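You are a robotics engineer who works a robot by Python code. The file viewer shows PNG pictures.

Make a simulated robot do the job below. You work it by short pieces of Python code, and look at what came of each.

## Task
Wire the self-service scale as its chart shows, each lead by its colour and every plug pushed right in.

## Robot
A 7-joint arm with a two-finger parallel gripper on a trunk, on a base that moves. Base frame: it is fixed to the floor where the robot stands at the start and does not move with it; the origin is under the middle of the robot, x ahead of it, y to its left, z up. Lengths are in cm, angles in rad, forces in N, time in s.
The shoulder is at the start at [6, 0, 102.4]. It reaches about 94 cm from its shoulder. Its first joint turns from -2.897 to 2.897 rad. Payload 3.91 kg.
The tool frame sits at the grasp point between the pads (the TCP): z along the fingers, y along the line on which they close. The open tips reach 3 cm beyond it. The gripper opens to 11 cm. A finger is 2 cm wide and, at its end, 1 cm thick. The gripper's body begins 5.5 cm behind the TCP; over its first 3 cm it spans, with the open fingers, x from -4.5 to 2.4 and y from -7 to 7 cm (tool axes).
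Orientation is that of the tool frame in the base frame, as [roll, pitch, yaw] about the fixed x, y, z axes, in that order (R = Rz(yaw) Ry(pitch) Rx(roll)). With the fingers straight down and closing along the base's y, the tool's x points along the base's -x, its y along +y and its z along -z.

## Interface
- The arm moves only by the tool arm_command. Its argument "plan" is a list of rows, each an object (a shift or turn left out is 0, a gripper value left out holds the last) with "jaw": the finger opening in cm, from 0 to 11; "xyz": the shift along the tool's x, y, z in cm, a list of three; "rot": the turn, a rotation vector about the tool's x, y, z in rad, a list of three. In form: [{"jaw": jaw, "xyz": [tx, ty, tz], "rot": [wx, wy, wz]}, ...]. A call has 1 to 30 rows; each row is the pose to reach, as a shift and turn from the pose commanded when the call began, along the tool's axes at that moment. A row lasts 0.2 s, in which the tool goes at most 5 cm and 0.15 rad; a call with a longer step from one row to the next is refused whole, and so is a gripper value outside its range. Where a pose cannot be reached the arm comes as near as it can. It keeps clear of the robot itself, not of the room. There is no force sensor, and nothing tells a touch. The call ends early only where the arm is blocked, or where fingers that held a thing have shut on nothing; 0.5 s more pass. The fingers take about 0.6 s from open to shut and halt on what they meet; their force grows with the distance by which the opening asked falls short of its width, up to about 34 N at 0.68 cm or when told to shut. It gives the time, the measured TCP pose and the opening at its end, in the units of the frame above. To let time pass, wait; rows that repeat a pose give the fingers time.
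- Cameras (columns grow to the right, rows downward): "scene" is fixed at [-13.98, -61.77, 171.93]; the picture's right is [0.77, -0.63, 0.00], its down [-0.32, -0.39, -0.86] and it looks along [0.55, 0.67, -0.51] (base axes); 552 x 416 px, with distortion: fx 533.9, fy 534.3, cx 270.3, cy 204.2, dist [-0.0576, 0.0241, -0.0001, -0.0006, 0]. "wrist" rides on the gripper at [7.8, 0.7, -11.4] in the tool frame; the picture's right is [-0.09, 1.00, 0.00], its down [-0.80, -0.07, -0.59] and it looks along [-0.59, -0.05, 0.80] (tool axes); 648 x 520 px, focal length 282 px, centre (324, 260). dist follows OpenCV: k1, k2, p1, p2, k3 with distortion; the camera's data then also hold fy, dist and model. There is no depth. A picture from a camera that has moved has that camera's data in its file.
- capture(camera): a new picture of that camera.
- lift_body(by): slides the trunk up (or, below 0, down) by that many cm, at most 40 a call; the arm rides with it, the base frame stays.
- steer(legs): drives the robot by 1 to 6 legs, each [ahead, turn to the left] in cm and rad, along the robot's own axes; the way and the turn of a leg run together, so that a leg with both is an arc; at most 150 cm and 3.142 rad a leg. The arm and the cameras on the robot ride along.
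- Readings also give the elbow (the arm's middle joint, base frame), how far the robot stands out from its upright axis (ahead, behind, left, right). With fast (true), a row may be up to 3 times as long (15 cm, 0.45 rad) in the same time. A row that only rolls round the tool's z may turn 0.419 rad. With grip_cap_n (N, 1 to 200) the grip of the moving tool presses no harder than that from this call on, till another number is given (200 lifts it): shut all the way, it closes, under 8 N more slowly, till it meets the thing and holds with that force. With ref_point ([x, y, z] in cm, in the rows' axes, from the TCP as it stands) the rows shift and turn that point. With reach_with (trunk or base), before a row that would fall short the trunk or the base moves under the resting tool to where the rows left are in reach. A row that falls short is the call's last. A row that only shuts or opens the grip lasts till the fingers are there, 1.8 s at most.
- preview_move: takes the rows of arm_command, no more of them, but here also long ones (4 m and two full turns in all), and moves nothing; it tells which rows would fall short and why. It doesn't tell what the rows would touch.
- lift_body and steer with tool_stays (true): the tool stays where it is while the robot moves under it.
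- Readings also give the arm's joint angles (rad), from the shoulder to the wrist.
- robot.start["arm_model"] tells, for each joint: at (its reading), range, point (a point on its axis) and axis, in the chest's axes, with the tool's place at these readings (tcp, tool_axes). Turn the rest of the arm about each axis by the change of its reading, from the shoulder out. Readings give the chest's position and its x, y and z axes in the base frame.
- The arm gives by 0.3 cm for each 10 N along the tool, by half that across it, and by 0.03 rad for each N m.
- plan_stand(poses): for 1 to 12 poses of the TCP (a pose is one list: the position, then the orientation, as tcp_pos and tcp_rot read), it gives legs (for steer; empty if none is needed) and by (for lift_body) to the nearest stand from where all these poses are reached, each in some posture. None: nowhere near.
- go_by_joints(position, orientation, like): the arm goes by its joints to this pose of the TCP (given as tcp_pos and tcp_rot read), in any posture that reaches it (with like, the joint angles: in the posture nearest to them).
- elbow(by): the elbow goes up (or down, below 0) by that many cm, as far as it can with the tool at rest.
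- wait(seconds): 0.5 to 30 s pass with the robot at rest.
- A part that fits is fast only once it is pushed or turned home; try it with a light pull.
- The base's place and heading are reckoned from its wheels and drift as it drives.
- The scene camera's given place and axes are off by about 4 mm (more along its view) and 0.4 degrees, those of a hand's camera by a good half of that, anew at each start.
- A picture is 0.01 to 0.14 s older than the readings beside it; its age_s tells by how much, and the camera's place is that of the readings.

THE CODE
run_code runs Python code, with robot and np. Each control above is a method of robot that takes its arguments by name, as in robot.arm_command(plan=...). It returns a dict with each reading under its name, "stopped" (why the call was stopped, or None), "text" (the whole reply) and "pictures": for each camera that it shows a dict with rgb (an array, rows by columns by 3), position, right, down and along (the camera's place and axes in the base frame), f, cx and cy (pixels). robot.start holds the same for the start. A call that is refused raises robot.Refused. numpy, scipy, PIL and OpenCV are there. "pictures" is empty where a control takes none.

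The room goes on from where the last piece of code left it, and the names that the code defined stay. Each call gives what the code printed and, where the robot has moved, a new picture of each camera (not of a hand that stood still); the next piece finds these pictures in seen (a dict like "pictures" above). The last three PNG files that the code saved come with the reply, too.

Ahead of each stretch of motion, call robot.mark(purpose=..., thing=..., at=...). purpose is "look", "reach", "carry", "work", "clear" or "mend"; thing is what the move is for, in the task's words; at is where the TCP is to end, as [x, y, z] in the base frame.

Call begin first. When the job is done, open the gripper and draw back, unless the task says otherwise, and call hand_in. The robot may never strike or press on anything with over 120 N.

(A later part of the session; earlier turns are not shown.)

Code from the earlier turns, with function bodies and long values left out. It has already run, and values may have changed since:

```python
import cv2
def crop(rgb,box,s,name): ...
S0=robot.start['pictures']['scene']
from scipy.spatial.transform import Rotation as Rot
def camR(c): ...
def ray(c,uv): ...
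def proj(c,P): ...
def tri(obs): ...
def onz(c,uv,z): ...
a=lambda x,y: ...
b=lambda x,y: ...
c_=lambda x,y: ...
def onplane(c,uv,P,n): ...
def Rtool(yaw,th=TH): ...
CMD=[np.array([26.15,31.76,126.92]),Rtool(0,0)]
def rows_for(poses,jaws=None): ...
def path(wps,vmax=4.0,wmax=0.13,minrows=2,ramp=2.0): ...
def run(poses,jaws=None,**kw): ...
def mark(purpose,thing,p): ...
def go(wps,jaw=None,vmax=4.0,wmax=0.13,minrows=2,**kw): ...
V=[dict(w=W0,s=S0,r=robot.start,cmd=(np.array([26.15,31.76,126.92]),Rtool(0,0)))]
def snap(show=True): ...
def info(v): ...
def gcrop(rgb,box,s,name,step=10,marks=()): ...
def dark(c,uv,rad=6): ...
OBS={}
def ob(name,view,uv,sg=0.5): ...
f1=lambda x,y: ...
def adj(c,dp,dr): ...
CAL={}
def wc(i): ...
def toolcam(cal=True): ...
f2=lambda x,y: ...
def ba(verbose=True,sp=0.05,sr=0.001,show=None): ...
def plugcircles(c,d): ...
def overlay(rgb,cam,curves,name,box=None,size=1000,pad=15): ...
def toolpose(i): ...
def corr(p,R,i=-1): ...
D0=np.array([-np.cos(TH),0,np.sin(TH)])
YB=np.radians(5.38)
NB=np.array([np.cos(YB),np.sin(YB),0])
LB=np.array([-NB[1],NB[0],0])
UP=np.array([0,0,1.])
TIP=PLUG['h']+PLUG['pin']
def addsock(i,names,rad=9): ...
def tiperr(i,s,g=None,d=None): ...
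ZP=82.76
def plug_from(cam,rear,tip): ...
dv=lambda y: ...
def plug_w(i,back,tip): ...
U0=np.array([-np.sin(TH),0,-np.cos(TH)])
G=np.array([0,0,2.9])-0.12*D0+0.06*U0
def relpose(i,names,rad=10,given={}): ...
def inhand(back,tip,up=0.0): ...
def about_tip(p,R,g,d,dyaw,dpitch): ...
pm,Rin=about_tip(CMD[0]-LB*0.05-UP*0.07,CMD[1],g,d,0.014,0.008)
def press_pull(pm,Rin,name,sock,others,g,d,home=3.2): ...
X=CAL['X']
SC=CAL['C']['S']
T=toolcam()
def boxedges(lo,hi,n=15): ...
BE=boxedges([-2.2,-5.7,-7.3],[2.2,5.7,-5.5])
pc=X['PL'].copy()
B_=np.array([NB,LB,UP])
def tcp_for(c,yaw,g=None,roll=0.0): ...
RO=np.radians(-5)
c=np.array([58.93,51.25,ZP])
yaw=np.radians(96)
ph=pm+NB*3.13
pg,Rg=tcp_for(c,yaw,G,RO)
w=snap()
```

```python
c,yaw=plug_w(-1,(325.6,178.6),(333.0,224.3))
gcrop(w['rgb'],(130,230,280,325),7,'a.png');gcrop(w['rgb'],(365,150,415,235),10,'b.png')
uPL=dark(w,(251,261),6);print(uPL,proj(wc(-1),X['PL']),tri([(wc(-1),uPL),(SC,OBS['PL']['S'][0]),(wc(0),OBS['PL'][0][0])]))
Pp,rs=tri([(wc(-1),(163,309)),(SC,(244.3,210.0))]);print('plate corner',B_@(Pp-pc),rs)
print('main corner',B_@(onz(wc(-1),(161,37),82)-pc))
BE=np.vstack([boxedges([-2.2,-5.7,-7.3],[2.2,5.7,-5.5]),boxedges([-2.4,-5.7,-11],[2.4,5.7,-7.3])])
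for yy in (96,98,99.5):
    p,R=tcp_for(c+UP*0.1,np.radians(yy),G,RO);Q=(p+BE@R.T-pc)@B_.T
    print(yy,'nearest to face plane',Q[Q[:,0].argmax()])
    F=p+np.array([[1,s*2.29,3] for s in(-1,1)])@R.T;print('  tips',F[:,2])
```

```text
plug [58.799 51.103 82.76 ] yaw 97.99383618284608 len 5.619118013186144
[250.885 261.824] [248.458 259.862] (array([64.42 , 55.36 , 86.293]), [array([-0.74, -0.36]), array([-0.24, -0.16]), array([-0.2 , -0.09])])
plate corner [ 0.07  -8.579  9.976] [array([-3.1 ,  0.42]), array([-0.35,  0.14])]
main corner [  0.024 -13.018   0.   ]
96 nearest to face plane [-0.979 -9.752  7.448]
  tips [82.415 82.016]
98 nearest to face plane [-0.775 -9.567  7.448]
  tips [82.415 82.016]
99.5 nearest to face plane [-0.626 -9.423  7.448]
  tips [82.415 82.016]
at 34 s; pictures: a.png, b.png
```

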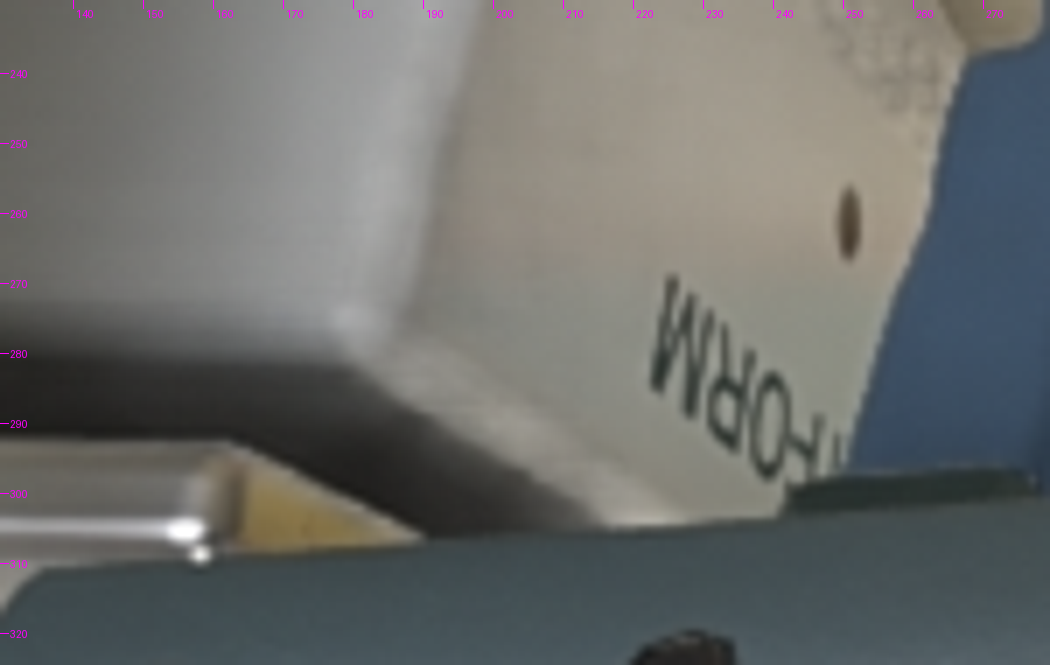

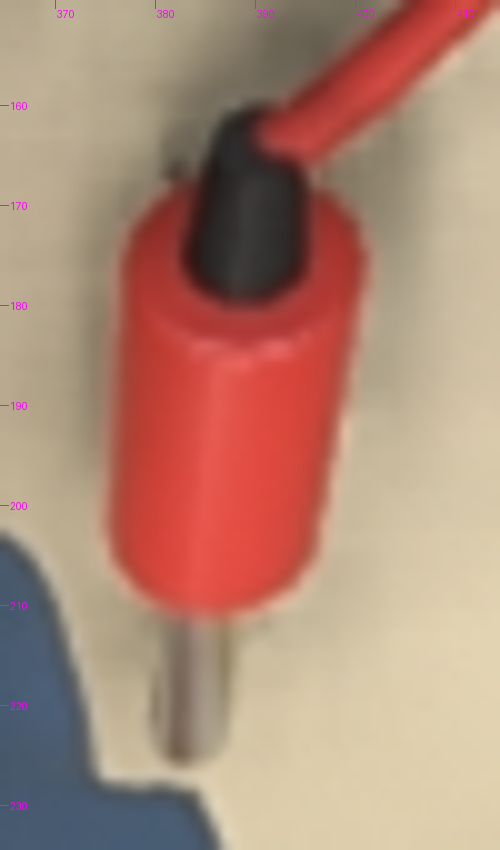

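```python
ob('PL',18,uPL,.25)
yaw=np.radians(97.8)
pg,Rg=tcp_for(c+UP*0.11,yaw,G,RO)
mark('reach','red lead, first plug',pg)
ps=path([(pg,Rg)],vmax=2.0)
r=run(ps+[(pg,Rg)],[2.25]*len(ps)+[0])
w=snap()
overlay(w['rgb'],toolcam(),plugcircles(G-U0*0.11,D0),'a.png',box=(295,185,360,275),size=1000)
print(toolpose(-1)[0])
```

```text
rows 5 stopped None t 35.4 cmd [58.768 49.756 85.312] meas-cmd [-0.058  0.234 -0.092] rot err [-0.002  0.001 -0.   ] gap 1.32
  joints [-0.164, 1.307, 1.126, 1.122, -0.862, 0.829, -0.695] elbow [42.36, 9.28, 110.67] chest [0.06, 0.03, 102.31]
view [19] cam in cmd tool [  7.486   0.549 -11.399] in meas tool [  7.665   0.522 -11.585] rot [-0.479 -0.525  1.599] [-0.48  -0.527  1.598]
a.png box (295, 185, 360, 275) scale 11
[58.933 50.013 85.494]
at 35 s; pictures: scene, wrist, a.png
```

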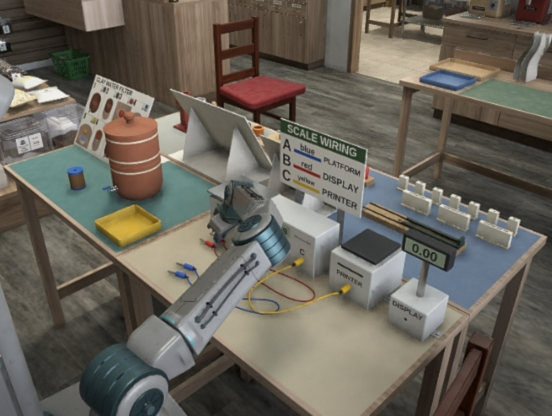

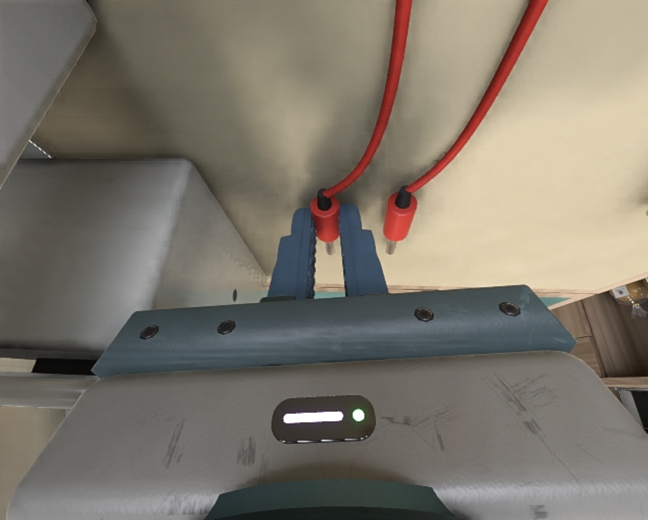

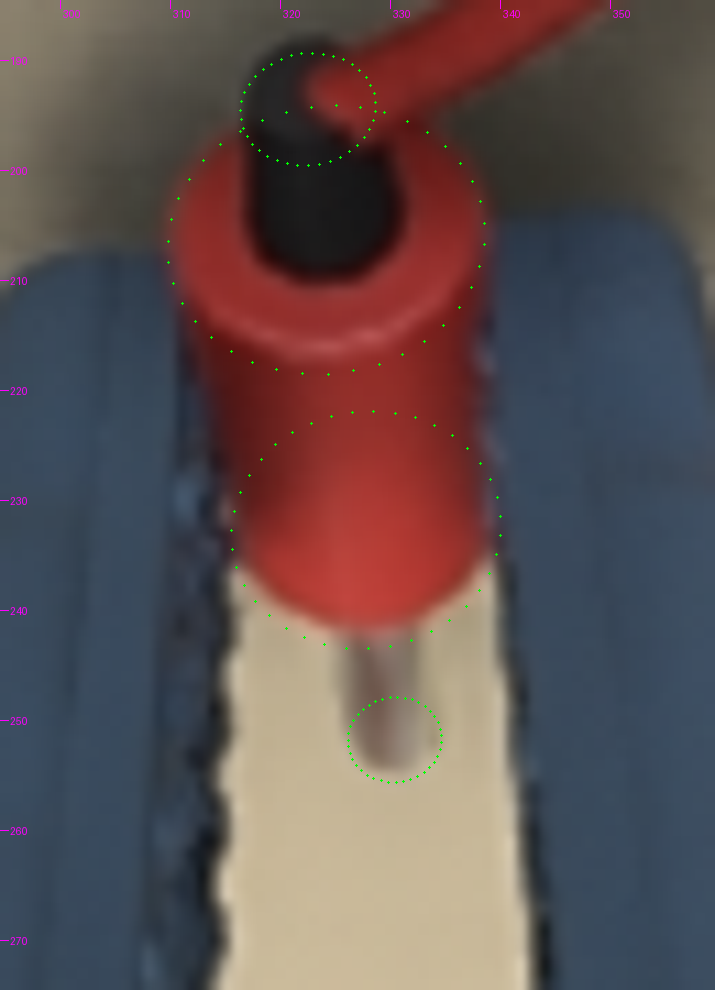

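```python
g,d=inhand((324.2,205.2),(330.1,250.6),up=-0.13)
s=X['DI'].copy()
pre=tcp_for(s-NB*(TIP+1.3)+LB*0.05,YB,g)
mark('carry','red lead, first plug to DISPLAY socket',pre[0])
r=go([tcp_for(c+[-0.5,-1.2,3.2],np.radians(95),g,RO),tcp_for([57,37,90.5],np.radians(68),g,RO/2),tcp_for([57.5,12,91.5],np.radians(28),g)],vmax=3.2,wmax=0.13)
w=snap()
gcrop(V[-1]['s']['rgb'],(190,215,400,345),6,'a.png')
```

```text
in hand g [0.188 0.003 2.886] dir side -0.004237467585757663 up -0.008289162709278599
rows 15 stopped None t 38.9 cmd [56.372 11.396 94.093] meas-cmd [-0.122 -0.006 -0.123] rot err [ 0.001 -0.     0.   ] gap 1.32
  joints [0.518, 0.48, 0.813, 2.105, -0.775, 0.248, 0.372] elbow [24.39, -7.34, 134.99] chest [0.05, 0.04, 102.35]
view [20] cam in cmd tool [  7.879   0.581 -11.358] in meas tool [  7.717   0.535 -11.412] rot [-0.48  -0.523  1.597] [-0.48  -0.524  1.596]
at 39 s; pictures: scene, wrist, a.png
```

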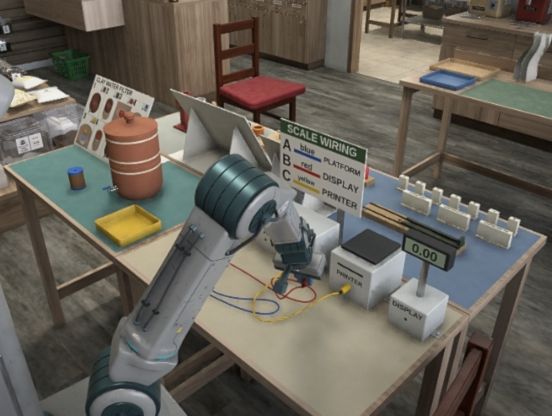

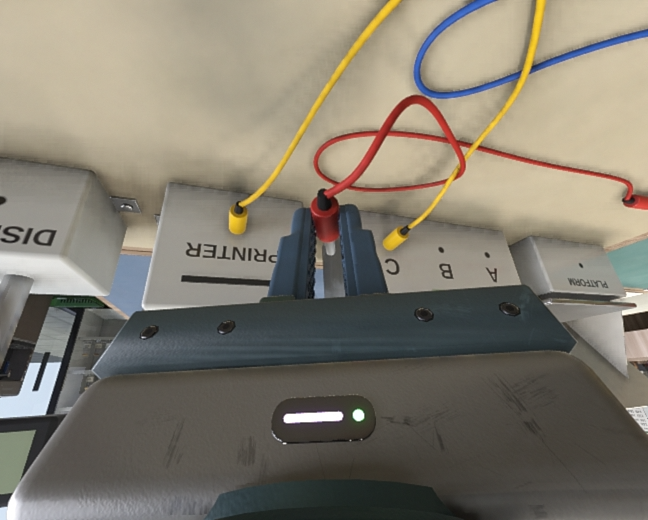

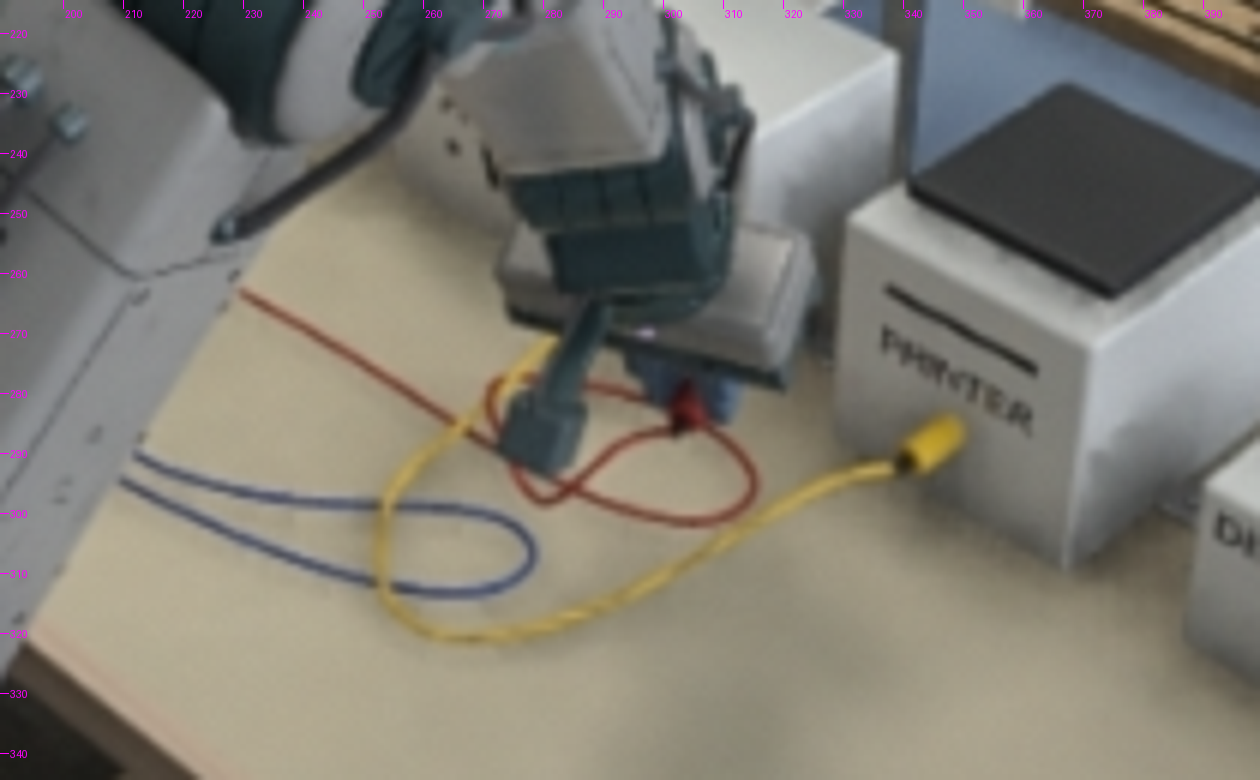

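```python
r=go([tcp_for([60,-3,89],np.radians(11),g),pre],vmax=2.6,wmax=0.13)
w=snap()
overlay(w['rgb'],toolcam(),plugcircles(g,d),'a.png',box=(300,185,360,275))
gcrop(V[-1]['s']['rgb'],(220,215,430,345),6,'b.png')
```

```text
rows 11 stopped None t 41.5 cmd [63.806 -9.597 88.84 ] meas-cmd [ 0.024 -0.073 -0.18 ] rot err [-0.003  0.004 -0.002] gap 1.32
  joints [0.663, 0.67, 0.583, 1.888, -0.813, 0.234, 0.386] elbow [27.64, -14.34, 130.2] chest [-0.02, -0.07, 102.45]
view [21] cam in cmd tool [  7.771   0.557 -11.438] in meas tool [  7.749   0.598 -11.568] rot [-0.478 -0.526  1.595] [-0.484 -0.527  1.595]
a.png box (300, 185, 360, 275) scale 11
at 42 s; pictures: scene, wrist, a.png, b.png
```

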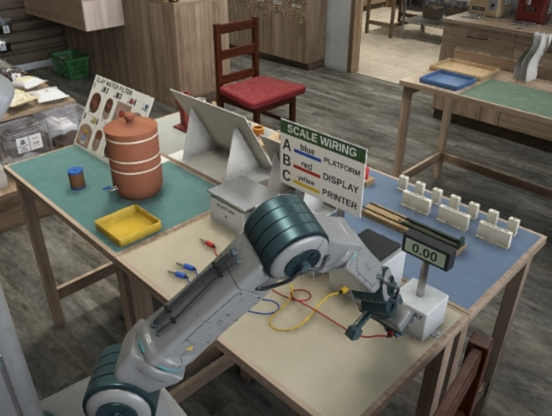

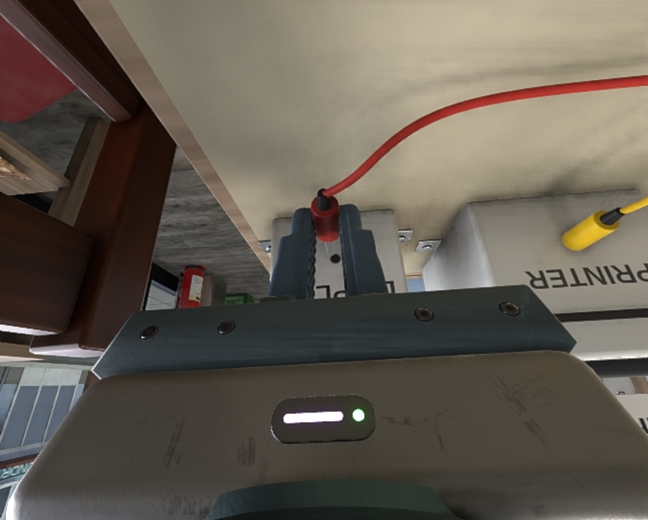

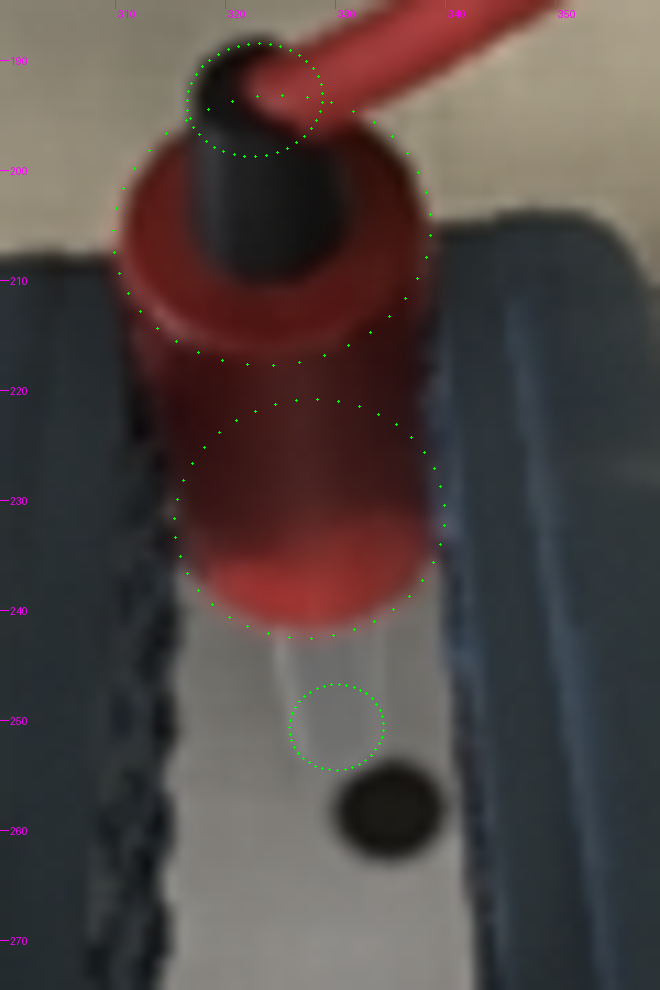

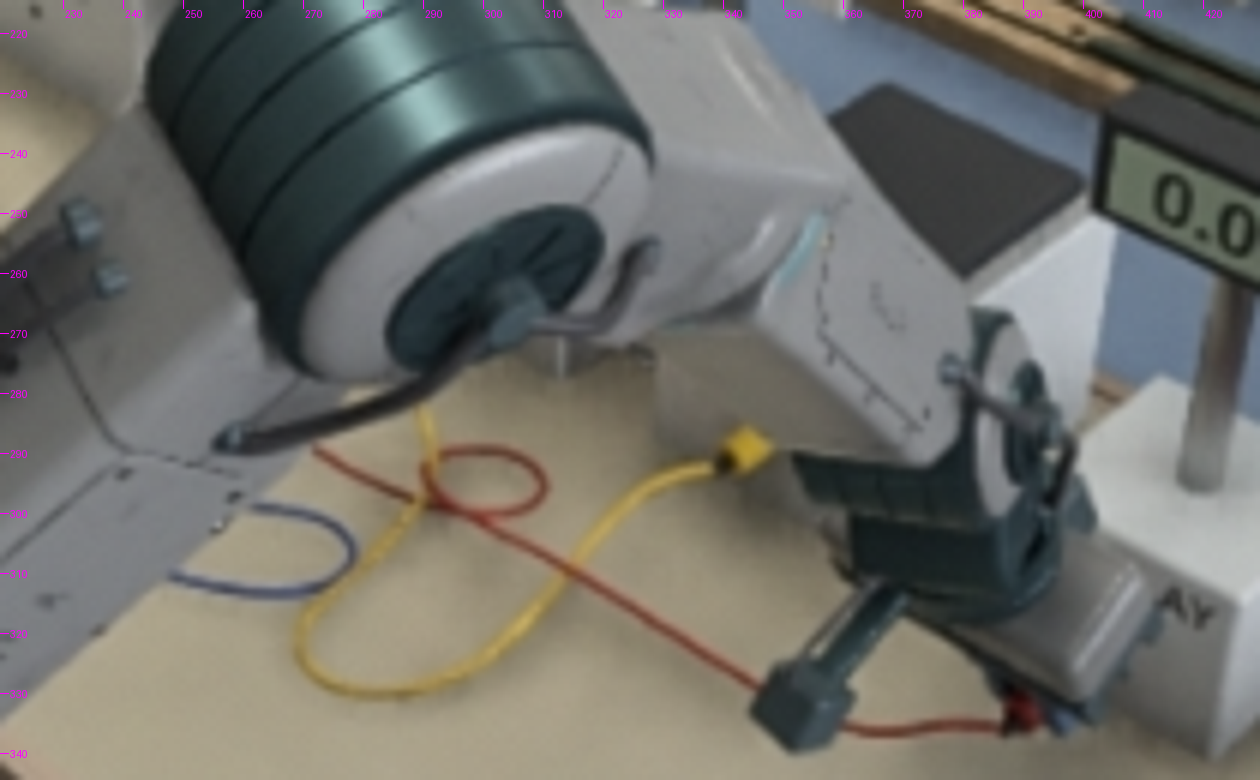

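```python
g,d=inhand((324.2,205.2),(330.2,250.8),up=-0.13)
relpose(-1,[],given={'DI':dark(w,(335,258),5)})
e=tiperr(-1,CAL['X']['DI'],g,d)
overlay(w['rgb'],wc(-1),plugcircles(X['PR']-NB*1.42,NB)[:2],'b.png',size=700)
pm,Rin=about_tip(CMD[0]+e-NB*0.3,CMD[1],g,d,0.006,0.008)
r=go([(pm,Rin)],vmax=1.5)
w=snap()
overlay(w['rgb'],toolcam(),plugcircles(g,d)[1:3],'a.png',box=(310,232,350,272),size=800)
```

```text
in hand g [0.186 0.005 2.882] dir side -0.0031521822327624316 up -0.0054510270785124324
pose fix [-0.016 -0.091 -0.011] [-0.02   0.036 -0.246] cost 0.1
socket minus tip: ahead 1.365 left 0.277 up -0.011; plug dir left -0.0037 up -0.0076
b.png box (547, 194, 636, 264) scale 7
rows 2 stopped None t 42.5 cmd [64.824 -9.256 88.784] meas-cmd [ 0.066 -0.014 -0.124] rot err [-0.002  0.     0.001] gap 1.32
  joints [0.648, 0.689, 0.579, 1.859, -0.815, 0.234, 0.382] elbow [28.42, -14.35, 129.8] chest [-0.01, -0.09, 102.45]
view [22] cam in cmd tool [  7.677   0.721 -11.296] in meas tool [  7.674   0.745 -11.432] rot [-0.481 -0.526  1.594] [-0.482 -0.526  1.596]
a.png box (310, 232, 350, 272) scale 20
at 43 s; pictures: scene, wrist, b.png, a.png
```

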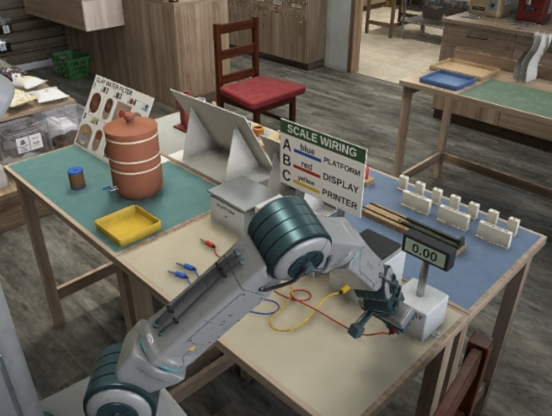

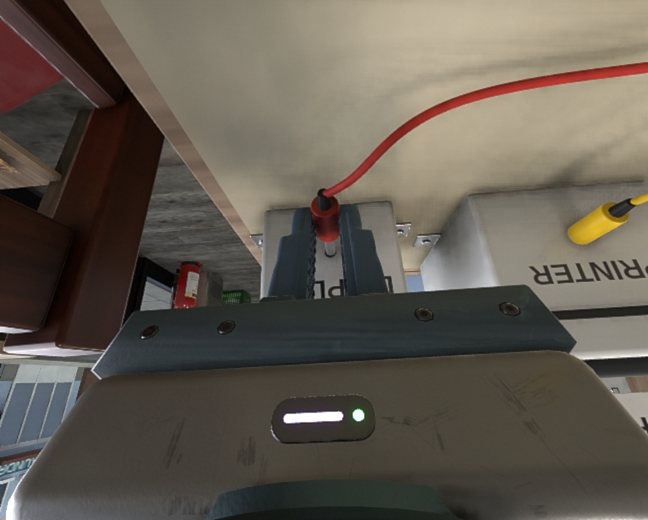

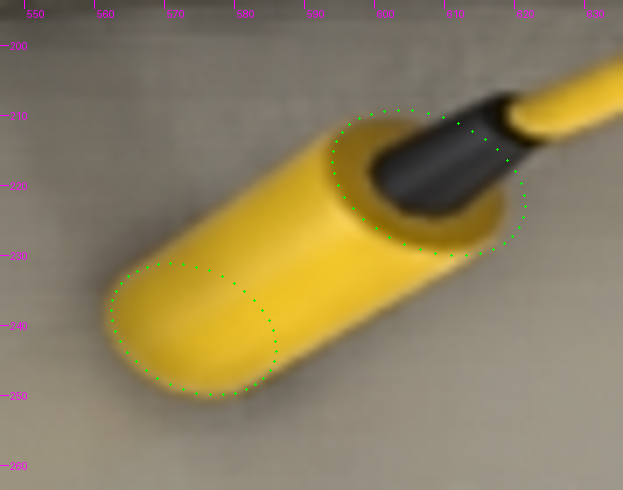

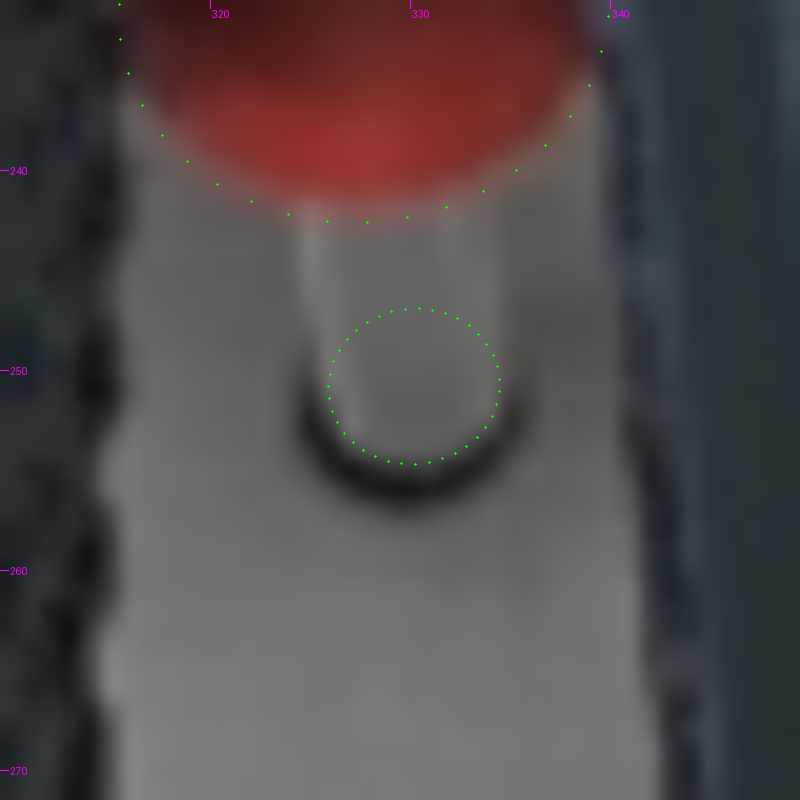

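```python
pm=pm-LB*0.04
mark('work','red lead, first plug into DISPLAY socket',pm+NB*3.15)
r=run([(pm+NB*x,Rin) for x in (0.1,0.45,0.9,1.3)])
w=snap();e=tiperr(-1,CAL['X']['DI'],g,d)
overlay(w['rgb'],toolcam(),plugcircles(g,d),'a.png',box=(295,185,360,275),size=700)
```

```text
rows 4 stopped None t 43.8 cmd [66.122 -9.174 88.784] meas-cmd [-0.192  0.024 -0.024] rot err [-0.002  0.002  0.002] gap 1.32
  joints [0.639, 0.714, 0.588, 1.815, -0.808, 0.264, 0.37] elbow [29.25, -14.55, 128.92] chest [-0.03, -0.08, 102.45]
view [23] cam in cmd tool [  7.825   0.667 -11.407] in meas tool [  7.679   0.639 -11.312] rot [-0.48  -0.524  1.595] [-0.482 -0.526  1.596]
socket minus tip: ahead -0.997 left -0.221 up 0.040; plug dir left 0.0051 up 0.0007
a.png box (295, 185, 360, 275) scale 7
at 44 s; pictures: scene, wrist, a.png
```

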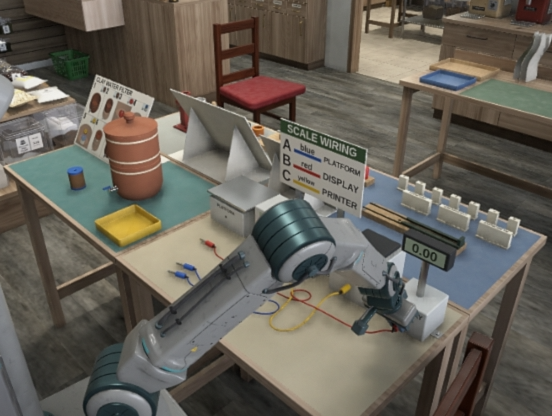

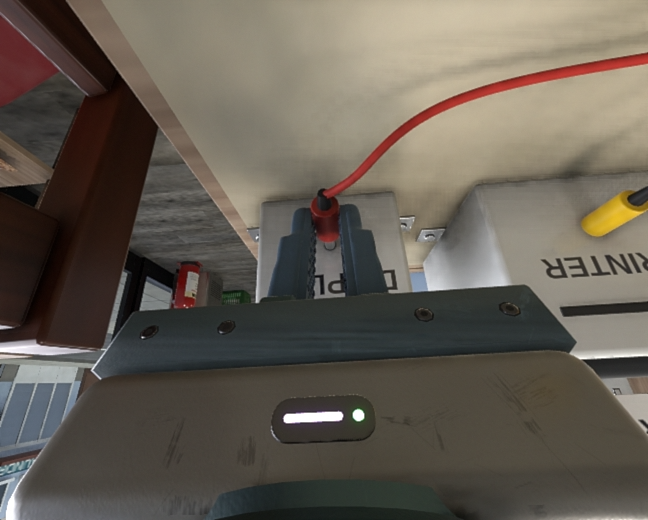

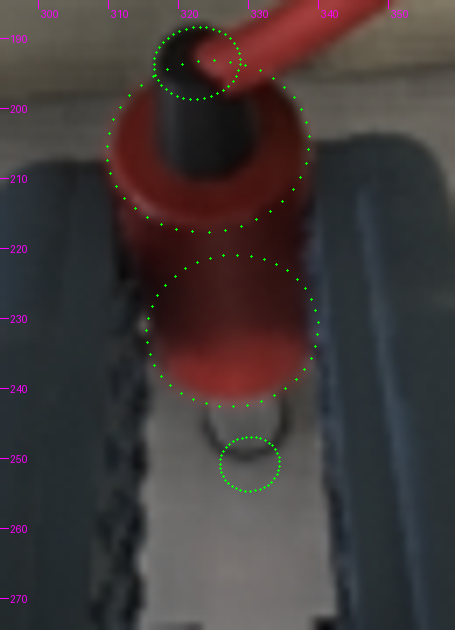

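```python
def shift(i,j,box):
    A=V[i]['w']['rgb'][box[1]:box[3],box[0]:box[2]].mean(2).astype(np.float32);B=V[j]['w']['rgb'][box[1]:box[3],box[0]:box[2]].mean(2).astype(np.float32)
    return np.round(cv2.phaseCorrelate(A,B,cv2.createHanningWindow(A.shape[::-1],cv2.CV_32F))[0],2)
def press_pull(pm,Rin,name,sock,others,g,d,home=3.15,box=(500,200,640,280)):
    for xs,nm in (((1.8,2.4,3.0,home+0.35,home+0.75),'a.png'),((home+0.1,home-0.25),'b.png')):
        if nm=='b.png': mark('work',name+', light pull on the plug',pm+NB*(home-0.25))
        r=run([(pm+NB*x,Rin) for x in xs])
        w=snap(False)
        if others: relpose(-1,others)
        tiperr(-1,CAL['X'][sock],g,d)
        overlay(w['rgb'],toolcam(),plugcircles(g,d),nm,box=(295,180,360,280),size=700)
    print('picture shift press->pull',shift(-2,-1,box))
press_pull(pm,Rin,'red lead in DISPLAY socket','DI',[],g,d)
```

```text
rows 5 stopped None t 45.0 cmd [68.71  -8.93  88.784] meas-cmd [-0.8   -0.08   0.086] rot err [-0.     0.019  0.001] gap 1.32
  joints [0.627, 0.766, 0.614, 1.724, -0.787, 0.337, 0.333] elbow [30.5, -14.9, 127.74] chest [-0.18, 0.16, 102.31]
socket minus tip: ahead -2.863 left -0.265 up -0.104; plug dir left 0.0038 up -0.0152
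a.png box (295, 180, 360, 280) scale 7
rows 2 stopped None t 45.5 cmd [67.715 -9.024 88.784] meas-cmd [0.155 0.014 0.056] rot err [-0.002  0.001  0.001] gap 1.32
  joints [0.621, 0.749, 0.595, 1.749, -0.796, 0.297, 0.353] elbow [30.16, -14.43, 127.84] chest [0.08, -0.1, 102.3]
socket minus tip: ahead -2.883 left -0.204 up -0.010; plug dir left 0.0044 up 0.0040
b.png box (295, 180, 360, 280) scale 7
picture shift press->pull [-0.54 -0.09]
at 46 s; pictures: scene, wrist, a.png, b.png
```

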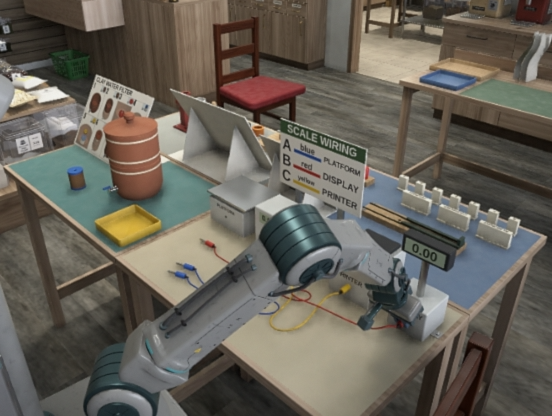

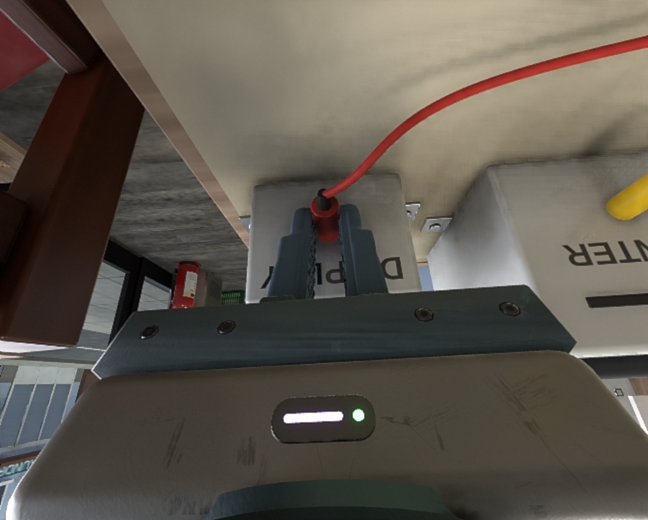

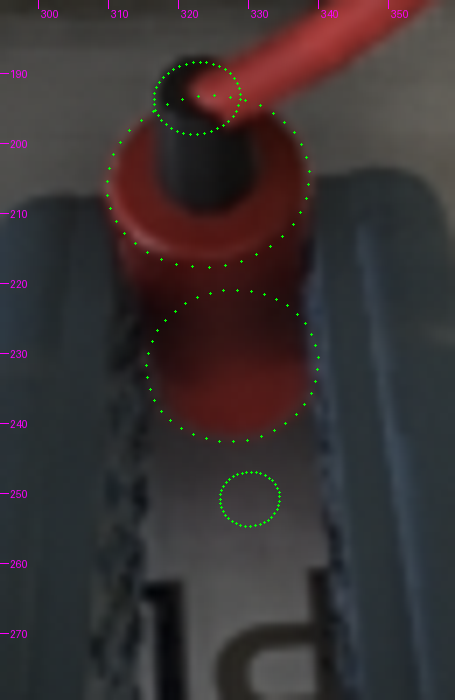

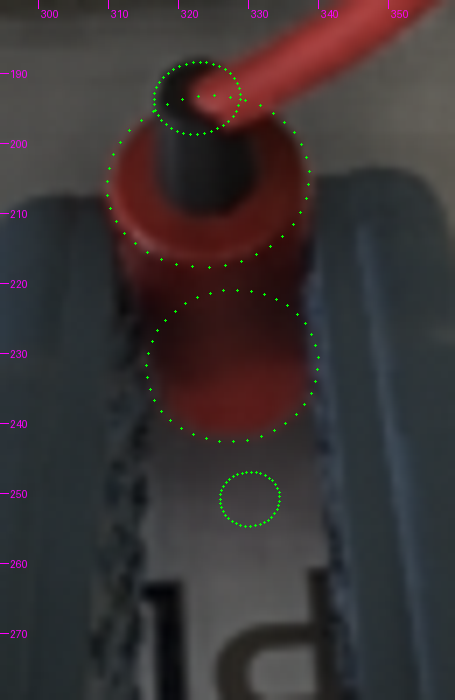

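```python
c,yaw=plug_w(18,(388.9,175.8),(383.5,222.6))
overlay(V[-1]['s']['rgb'],SC,plugcircles(c,dv(yaw)),'a.png',size=800)
overlay(V[18]['s']['rgb'],SC,plugcircles(c,dv(yaw)),'b.png',size=800)
```

```text
plug [54.927 50.547 82.76 ] yaw 99.23307856830709 len 5.547882907859284
a.png box (183, 222, 230, 262) scale 17
b.png box (183, 222, 230, 262) scale 17
at 46 s; pictures: a.png, b.png
```

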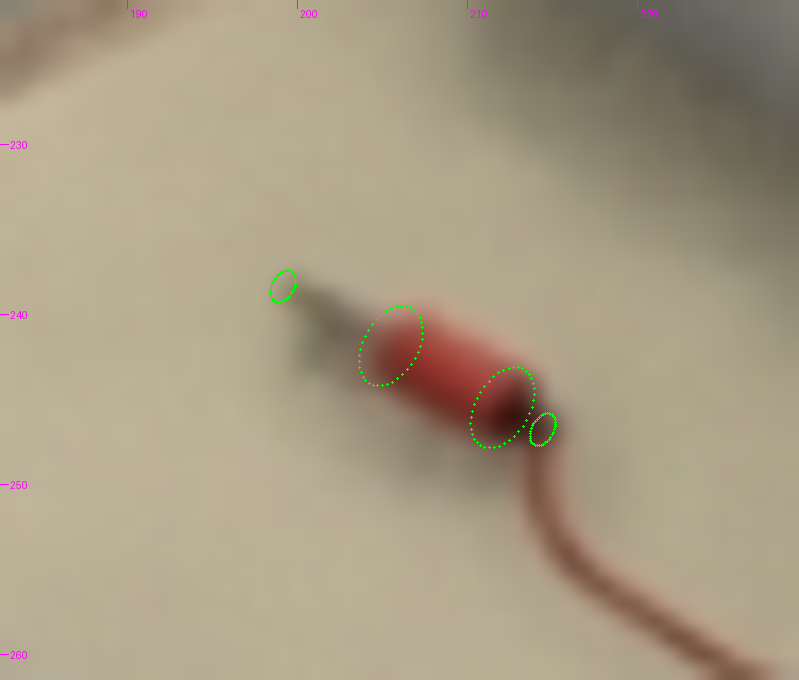

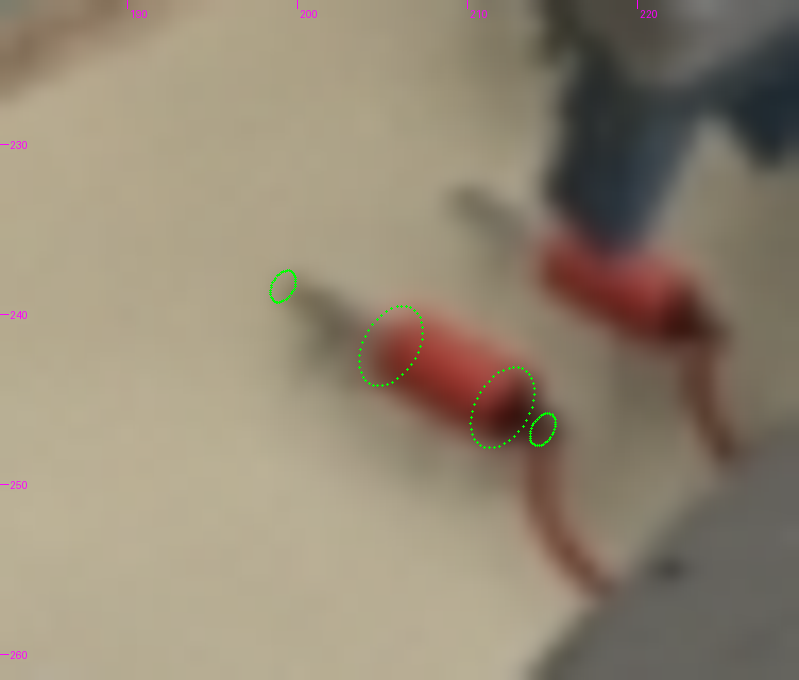

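```python
ph=pm+NB*3.12
mark('clear','red lead, plug in DISPLAY socket',ph-Rin[:,2]*3)
r=run([(ph,Rin)],[3.2])
pg,Rg=tcp_for(c,yaw,G)
mark('reach','red lead, second plug',pg)
r=go([(ph-Rin[:,2]*3.0-NB*0.8,Rin),tcp_for([59,10,91.5],np.radians(28)),tcp_for([55.5,38,90.3],np.radians(80)),(pg-Rg[:,2]*4,Rg)],vmax=4.3,wmax=0.14)
w=snap()
overlay(w['rgb'],wc(-1),plugcircles(c,dv(yaw)),'a.png',pad=12)
overlay(V[-1]['s']['rgb'],SC,plugcircles(X['PR']-NB*1.42,NB)[:2]+plugcircles(X['DI']-NB*1.42,NB)[:2],'b.png',size=1000)
```

```text
rows 1 stopped None t 46.4 cmd [67.934 -9.003 88.784] meas-cmd [-0.054 -0.007  0.056] rot err [-0.001  0.     0.001] gap 3.22
  joints [0.62, 0.75, 0.593, 1.747, -0.794, 0.297, 0.353] elbow [30.16, -14.43, 127.84] chest [-0.04, -0.07, 102.3]
rows 17 stopped None t 50.3 cmd [55.461 47.26  88.676] meas-cmd [ 0.149 -0.05  -0.056] rot err [-0.002  0.004 -0.   ] gap 3.22
  joints [-0.072, 1.253, 1.201, 1.257, -0.822, 0.902, -0.658] elbow [42.14, 6.09, 112.97] chest [-0.04, -0.06, 102.33]
view [26] cam in cmd tool [  7.687   0.57  -11.383] in meas tool [  7.615   0.732 -11.38 ] rot [-0.481 -0.523  1.599] [-0.48  -0.526  1.596]
a.png box (302, 151, 351, 239) scale 11
b.png box (323, 268, 422, 342) scale 10
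at 50 s; pictures: scene, wrist, a.png, b.png
```

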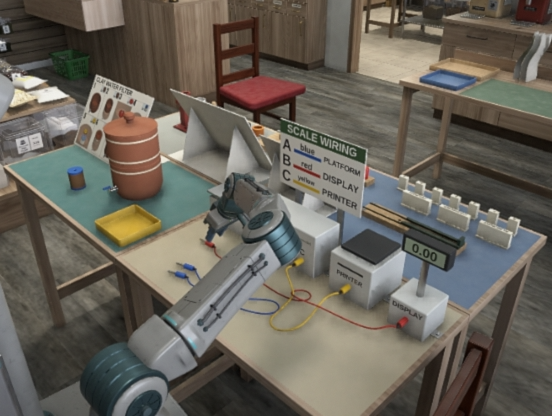

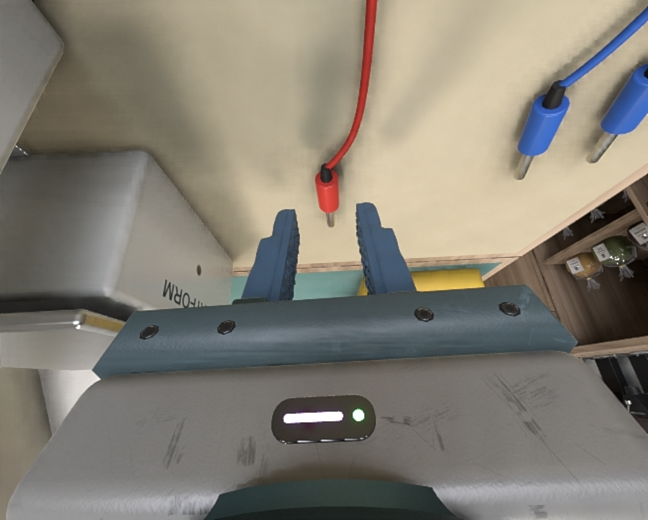

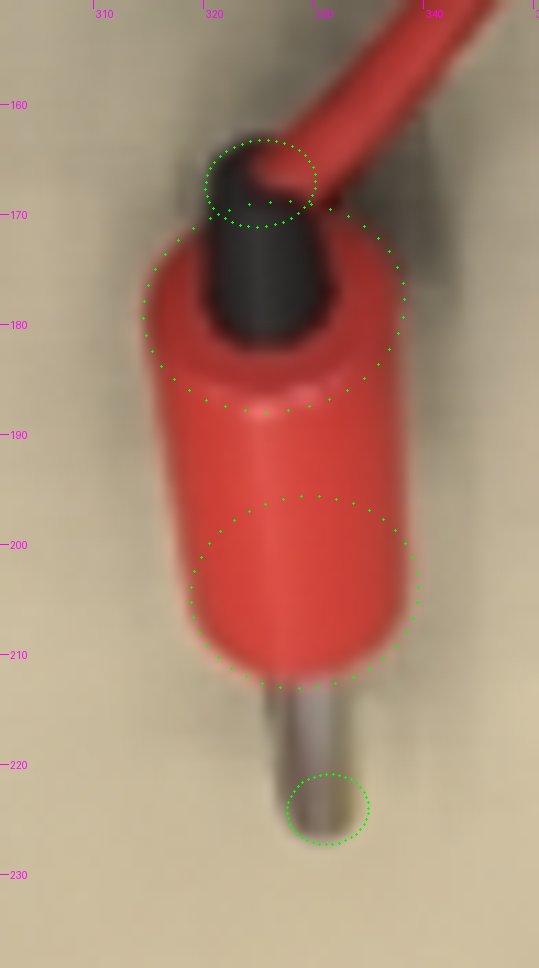

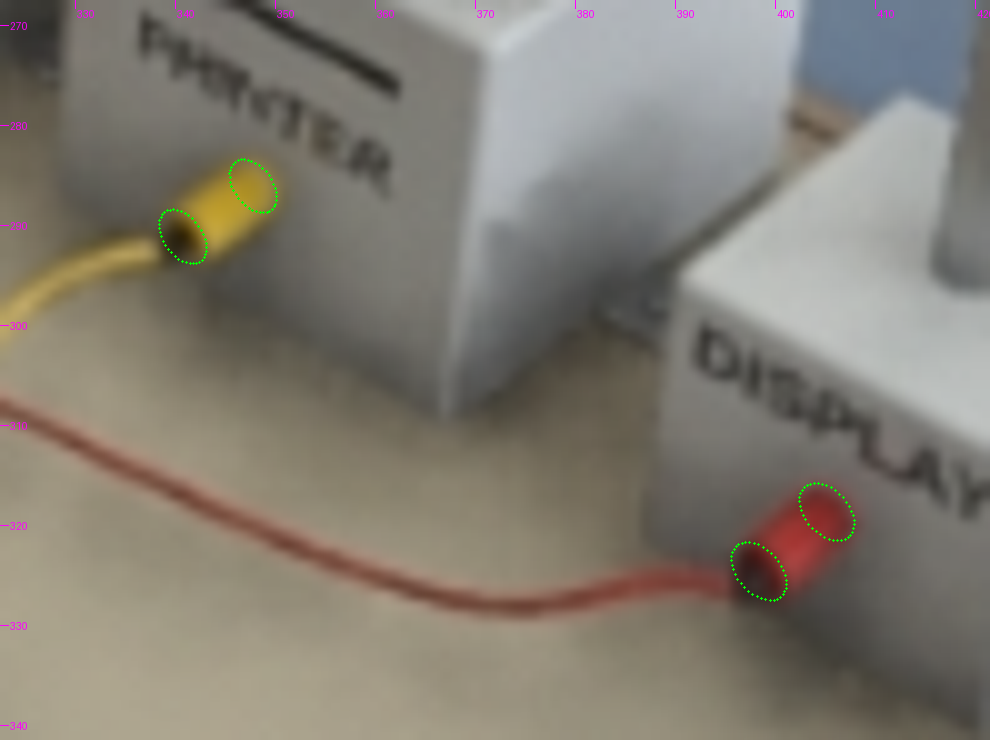

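```python
ob('PL',26,dark(w,(199,270),8),.25)
c,yaw=plug_w(-1,(326.1,177.9),(330.6,223.6))
pg,Rg=tcp_for(c-dv(yaw)*0.05,yaw,G)
mark('reach','red lead, second plug',pg)
ps=path([(pg,Rg)],vmax=2.0)
r=run(ps+[(pg,Rg)],[None]*len(ps)+[0])
w=snap()
overlay(w['rgb'],toolcam(),plugcircles(G,D0),'a.png',box=(295,185,360,275),size=1000)
print(toolpose(-1)[0])
```

```text
plug [54.958 50.516 82.76 ] yaw 98.83451763637828 len 5.589936854073734
rows 5 stopped None t 51.9 cmd [55.17  49.152 85.211] meas-cmd [0.14  0.138 0.019] rot err [-0.     0.003 -0.003] gap 1.32
  joints [-0.12, 1.311, 1.175, 1.223, -0.864, 0.859, -0.635] elbow [42.63, 7.92, 110.74] chest [-0.03, -0.05, 102.32]
view [27] cam in cmd tool [  7.763   0.524 -11.27 ] in meas tool [  7.87    0.67  -11.314] rot [-0.481 -0.527  1.602] [-0.48  -0.526  1.598]
a.png box (295, 185, 360, 275) scale 11
[55.404 49.254 85.145]
at 52 s; pictures: scene, wrist, a.png
```

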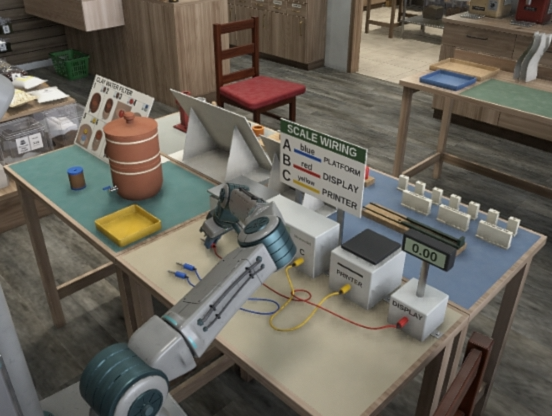

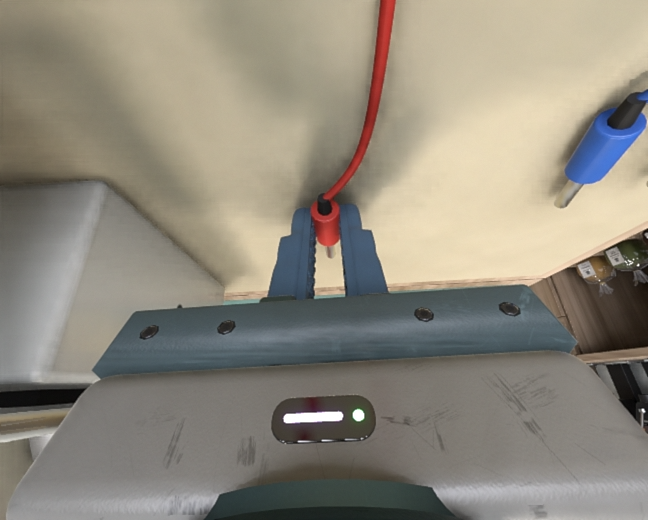

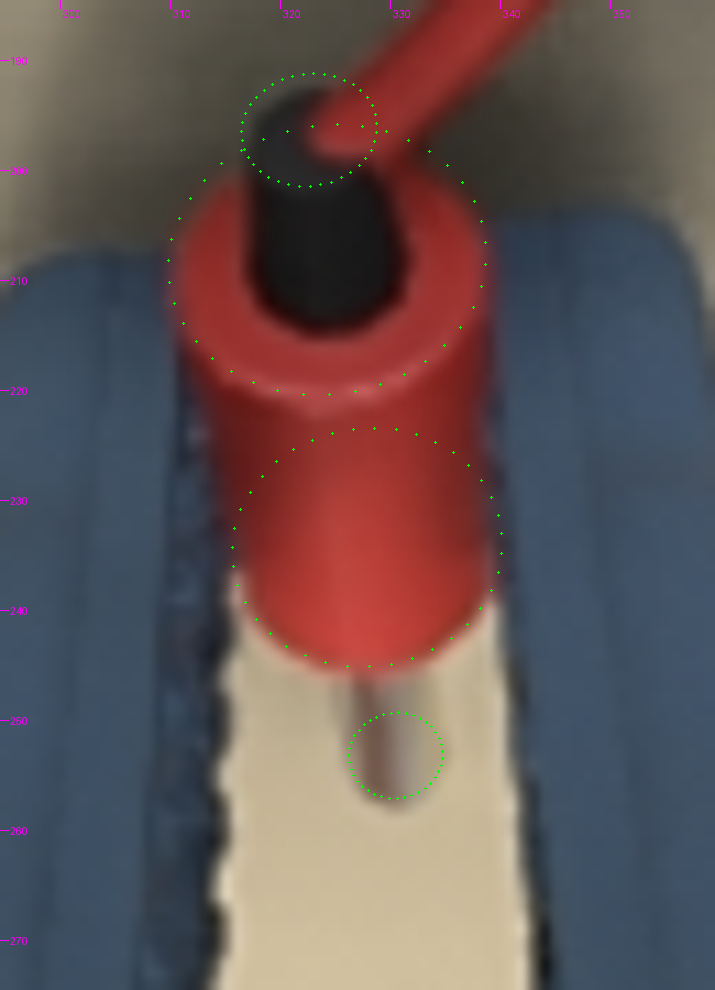

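```python
g,d=inhand((324.4,209.8),(330.6,254.1),up=0.06)
s=X['B'].copy()
pre=tcp_for(s-NB*(TIP+1.3)+LB*0.2,YB,g)
mark('carry','red lead, second plug to socket B',pre[0])
r=go([tcp_for(c+[0.3,-1.8,3.0],np.radians(90),g),tcp_for([57.5,37,87.5],np.radians(40),g),pre],vmax=3.0,wmax=0.14)
w=snap()
overlay(w['rgb'],toolcam(),plugcircles(g,d),'a.png',box=(300,185,360,275))
```

```text
in hand g [-0.029 -0.     2.786] dir side 0.00016670944325853875 up -0.004889835483348866
rows 14 stopped None t 55.1 cmd [59.935 30.549 88.578] meas-cmd [ 0.055 -0.089 -0.028] rot err [-0.002 -0.004  0.001] gap 1.31
  joints [-0.442, 0.679, 0.208, 1.74, -1.004, 0.435, 1.344] elbow [29.39, 11.91, 129.48] chest [-0.03, -0.06, 102.25]
view [28] cam in cmd tool [  7.85    0.488 -11.452] in meas tool [  7.836   0.585 -11.526] rot [-0.482 -0.528  1.595] [-0.479 -0.525  1.599]
a.png box (300, 185, 360, 275) scale 11
at 55 s; pictures: scene, wrist, a.png
```

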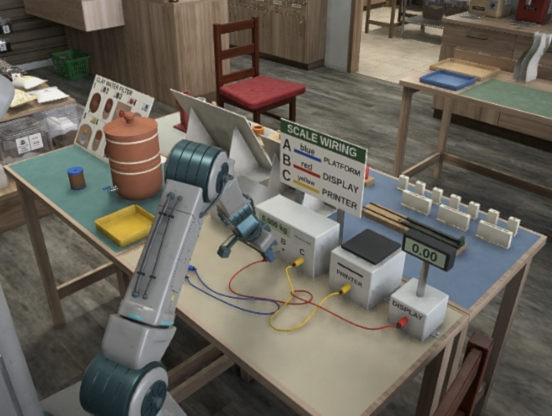

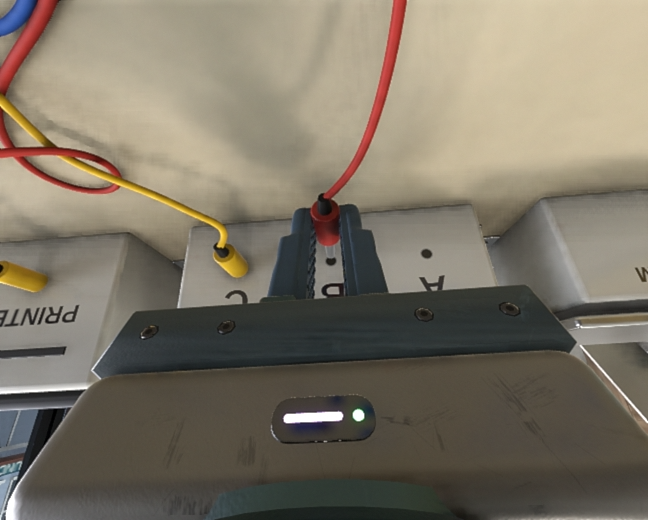

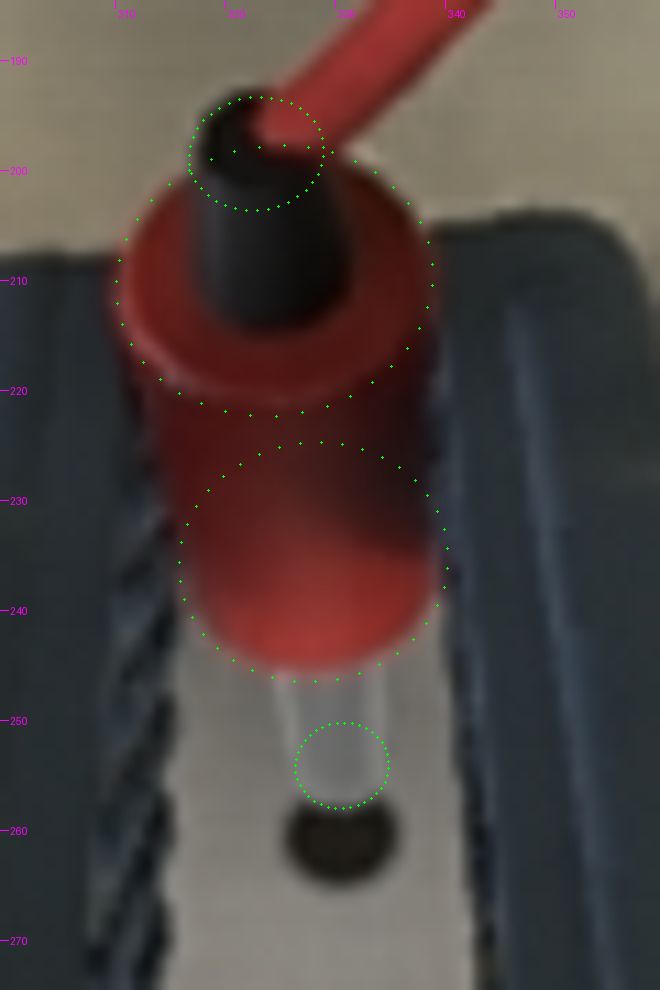

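```python
g,d=inhand((324.2,209.2),(330.3,254.0),up=0.06)
relpose(-1,['A'],given={'B':(330.5,260.5)})
e=tiperr(-1,CAL['X']['B'],g,d)
pm,Rin=CMD[0]+e-NB*0.3,CMD[1]
r=go([(pm,Rin)],vmax=1.5)
w=snap();relpose(-1,['A']);e=tiperr(-1,CAL['X']['B'],g,d)
overlay(w['rgb'],toolcam(),plugcircles(g,d)[1:3],'a.png',box=(310,235,350,275),size=800)
```

```text
in hand g [ 0.018 -0.009  2.754] dir side -0.002105206831970227 up -0.0019736884198888
pose fix [ 0.119  0.156 -0.007] [ 0.098 -0.009  0.018] cost 0.4
socket minus tip: ahead 1.309 left -0.056 up -0.066; plug dir left -0.0020 up -0.0005
rows 2 stopped None t 55.7 cmd [60.945 30.588 88.512] meas-cmd [-0.015  0.092  0.088] rot err [-0.004 -0.002  0.002] gap 1.31
  joints [-0.426, 0.696, 0.222, 1.705, -0.986, 0.45, 1.309] elbow [30.12, 11.95, 129.09] chest [-0.02, -0.05, 102.25]
view [29] cam in cmd tool [  7.843   0.732 -11.5  ] in meas tool [  7.862   0.644 -11.433] rot [-0.485 -0.528  1.594] [-0.484 -0.526  1.599]
pose fix [-0.022 -0.051 -0.02 ] [-0.033  0.057 -0.092] cost 0.0
socket minus tip: ahead 0.458 left -0.089 up -0.072; plug dir left 0.0001 up 0.0016
a.png box (310, 235, 350, 275) scale 20
at 56 s; pictures: scene, wrist, a.png
```

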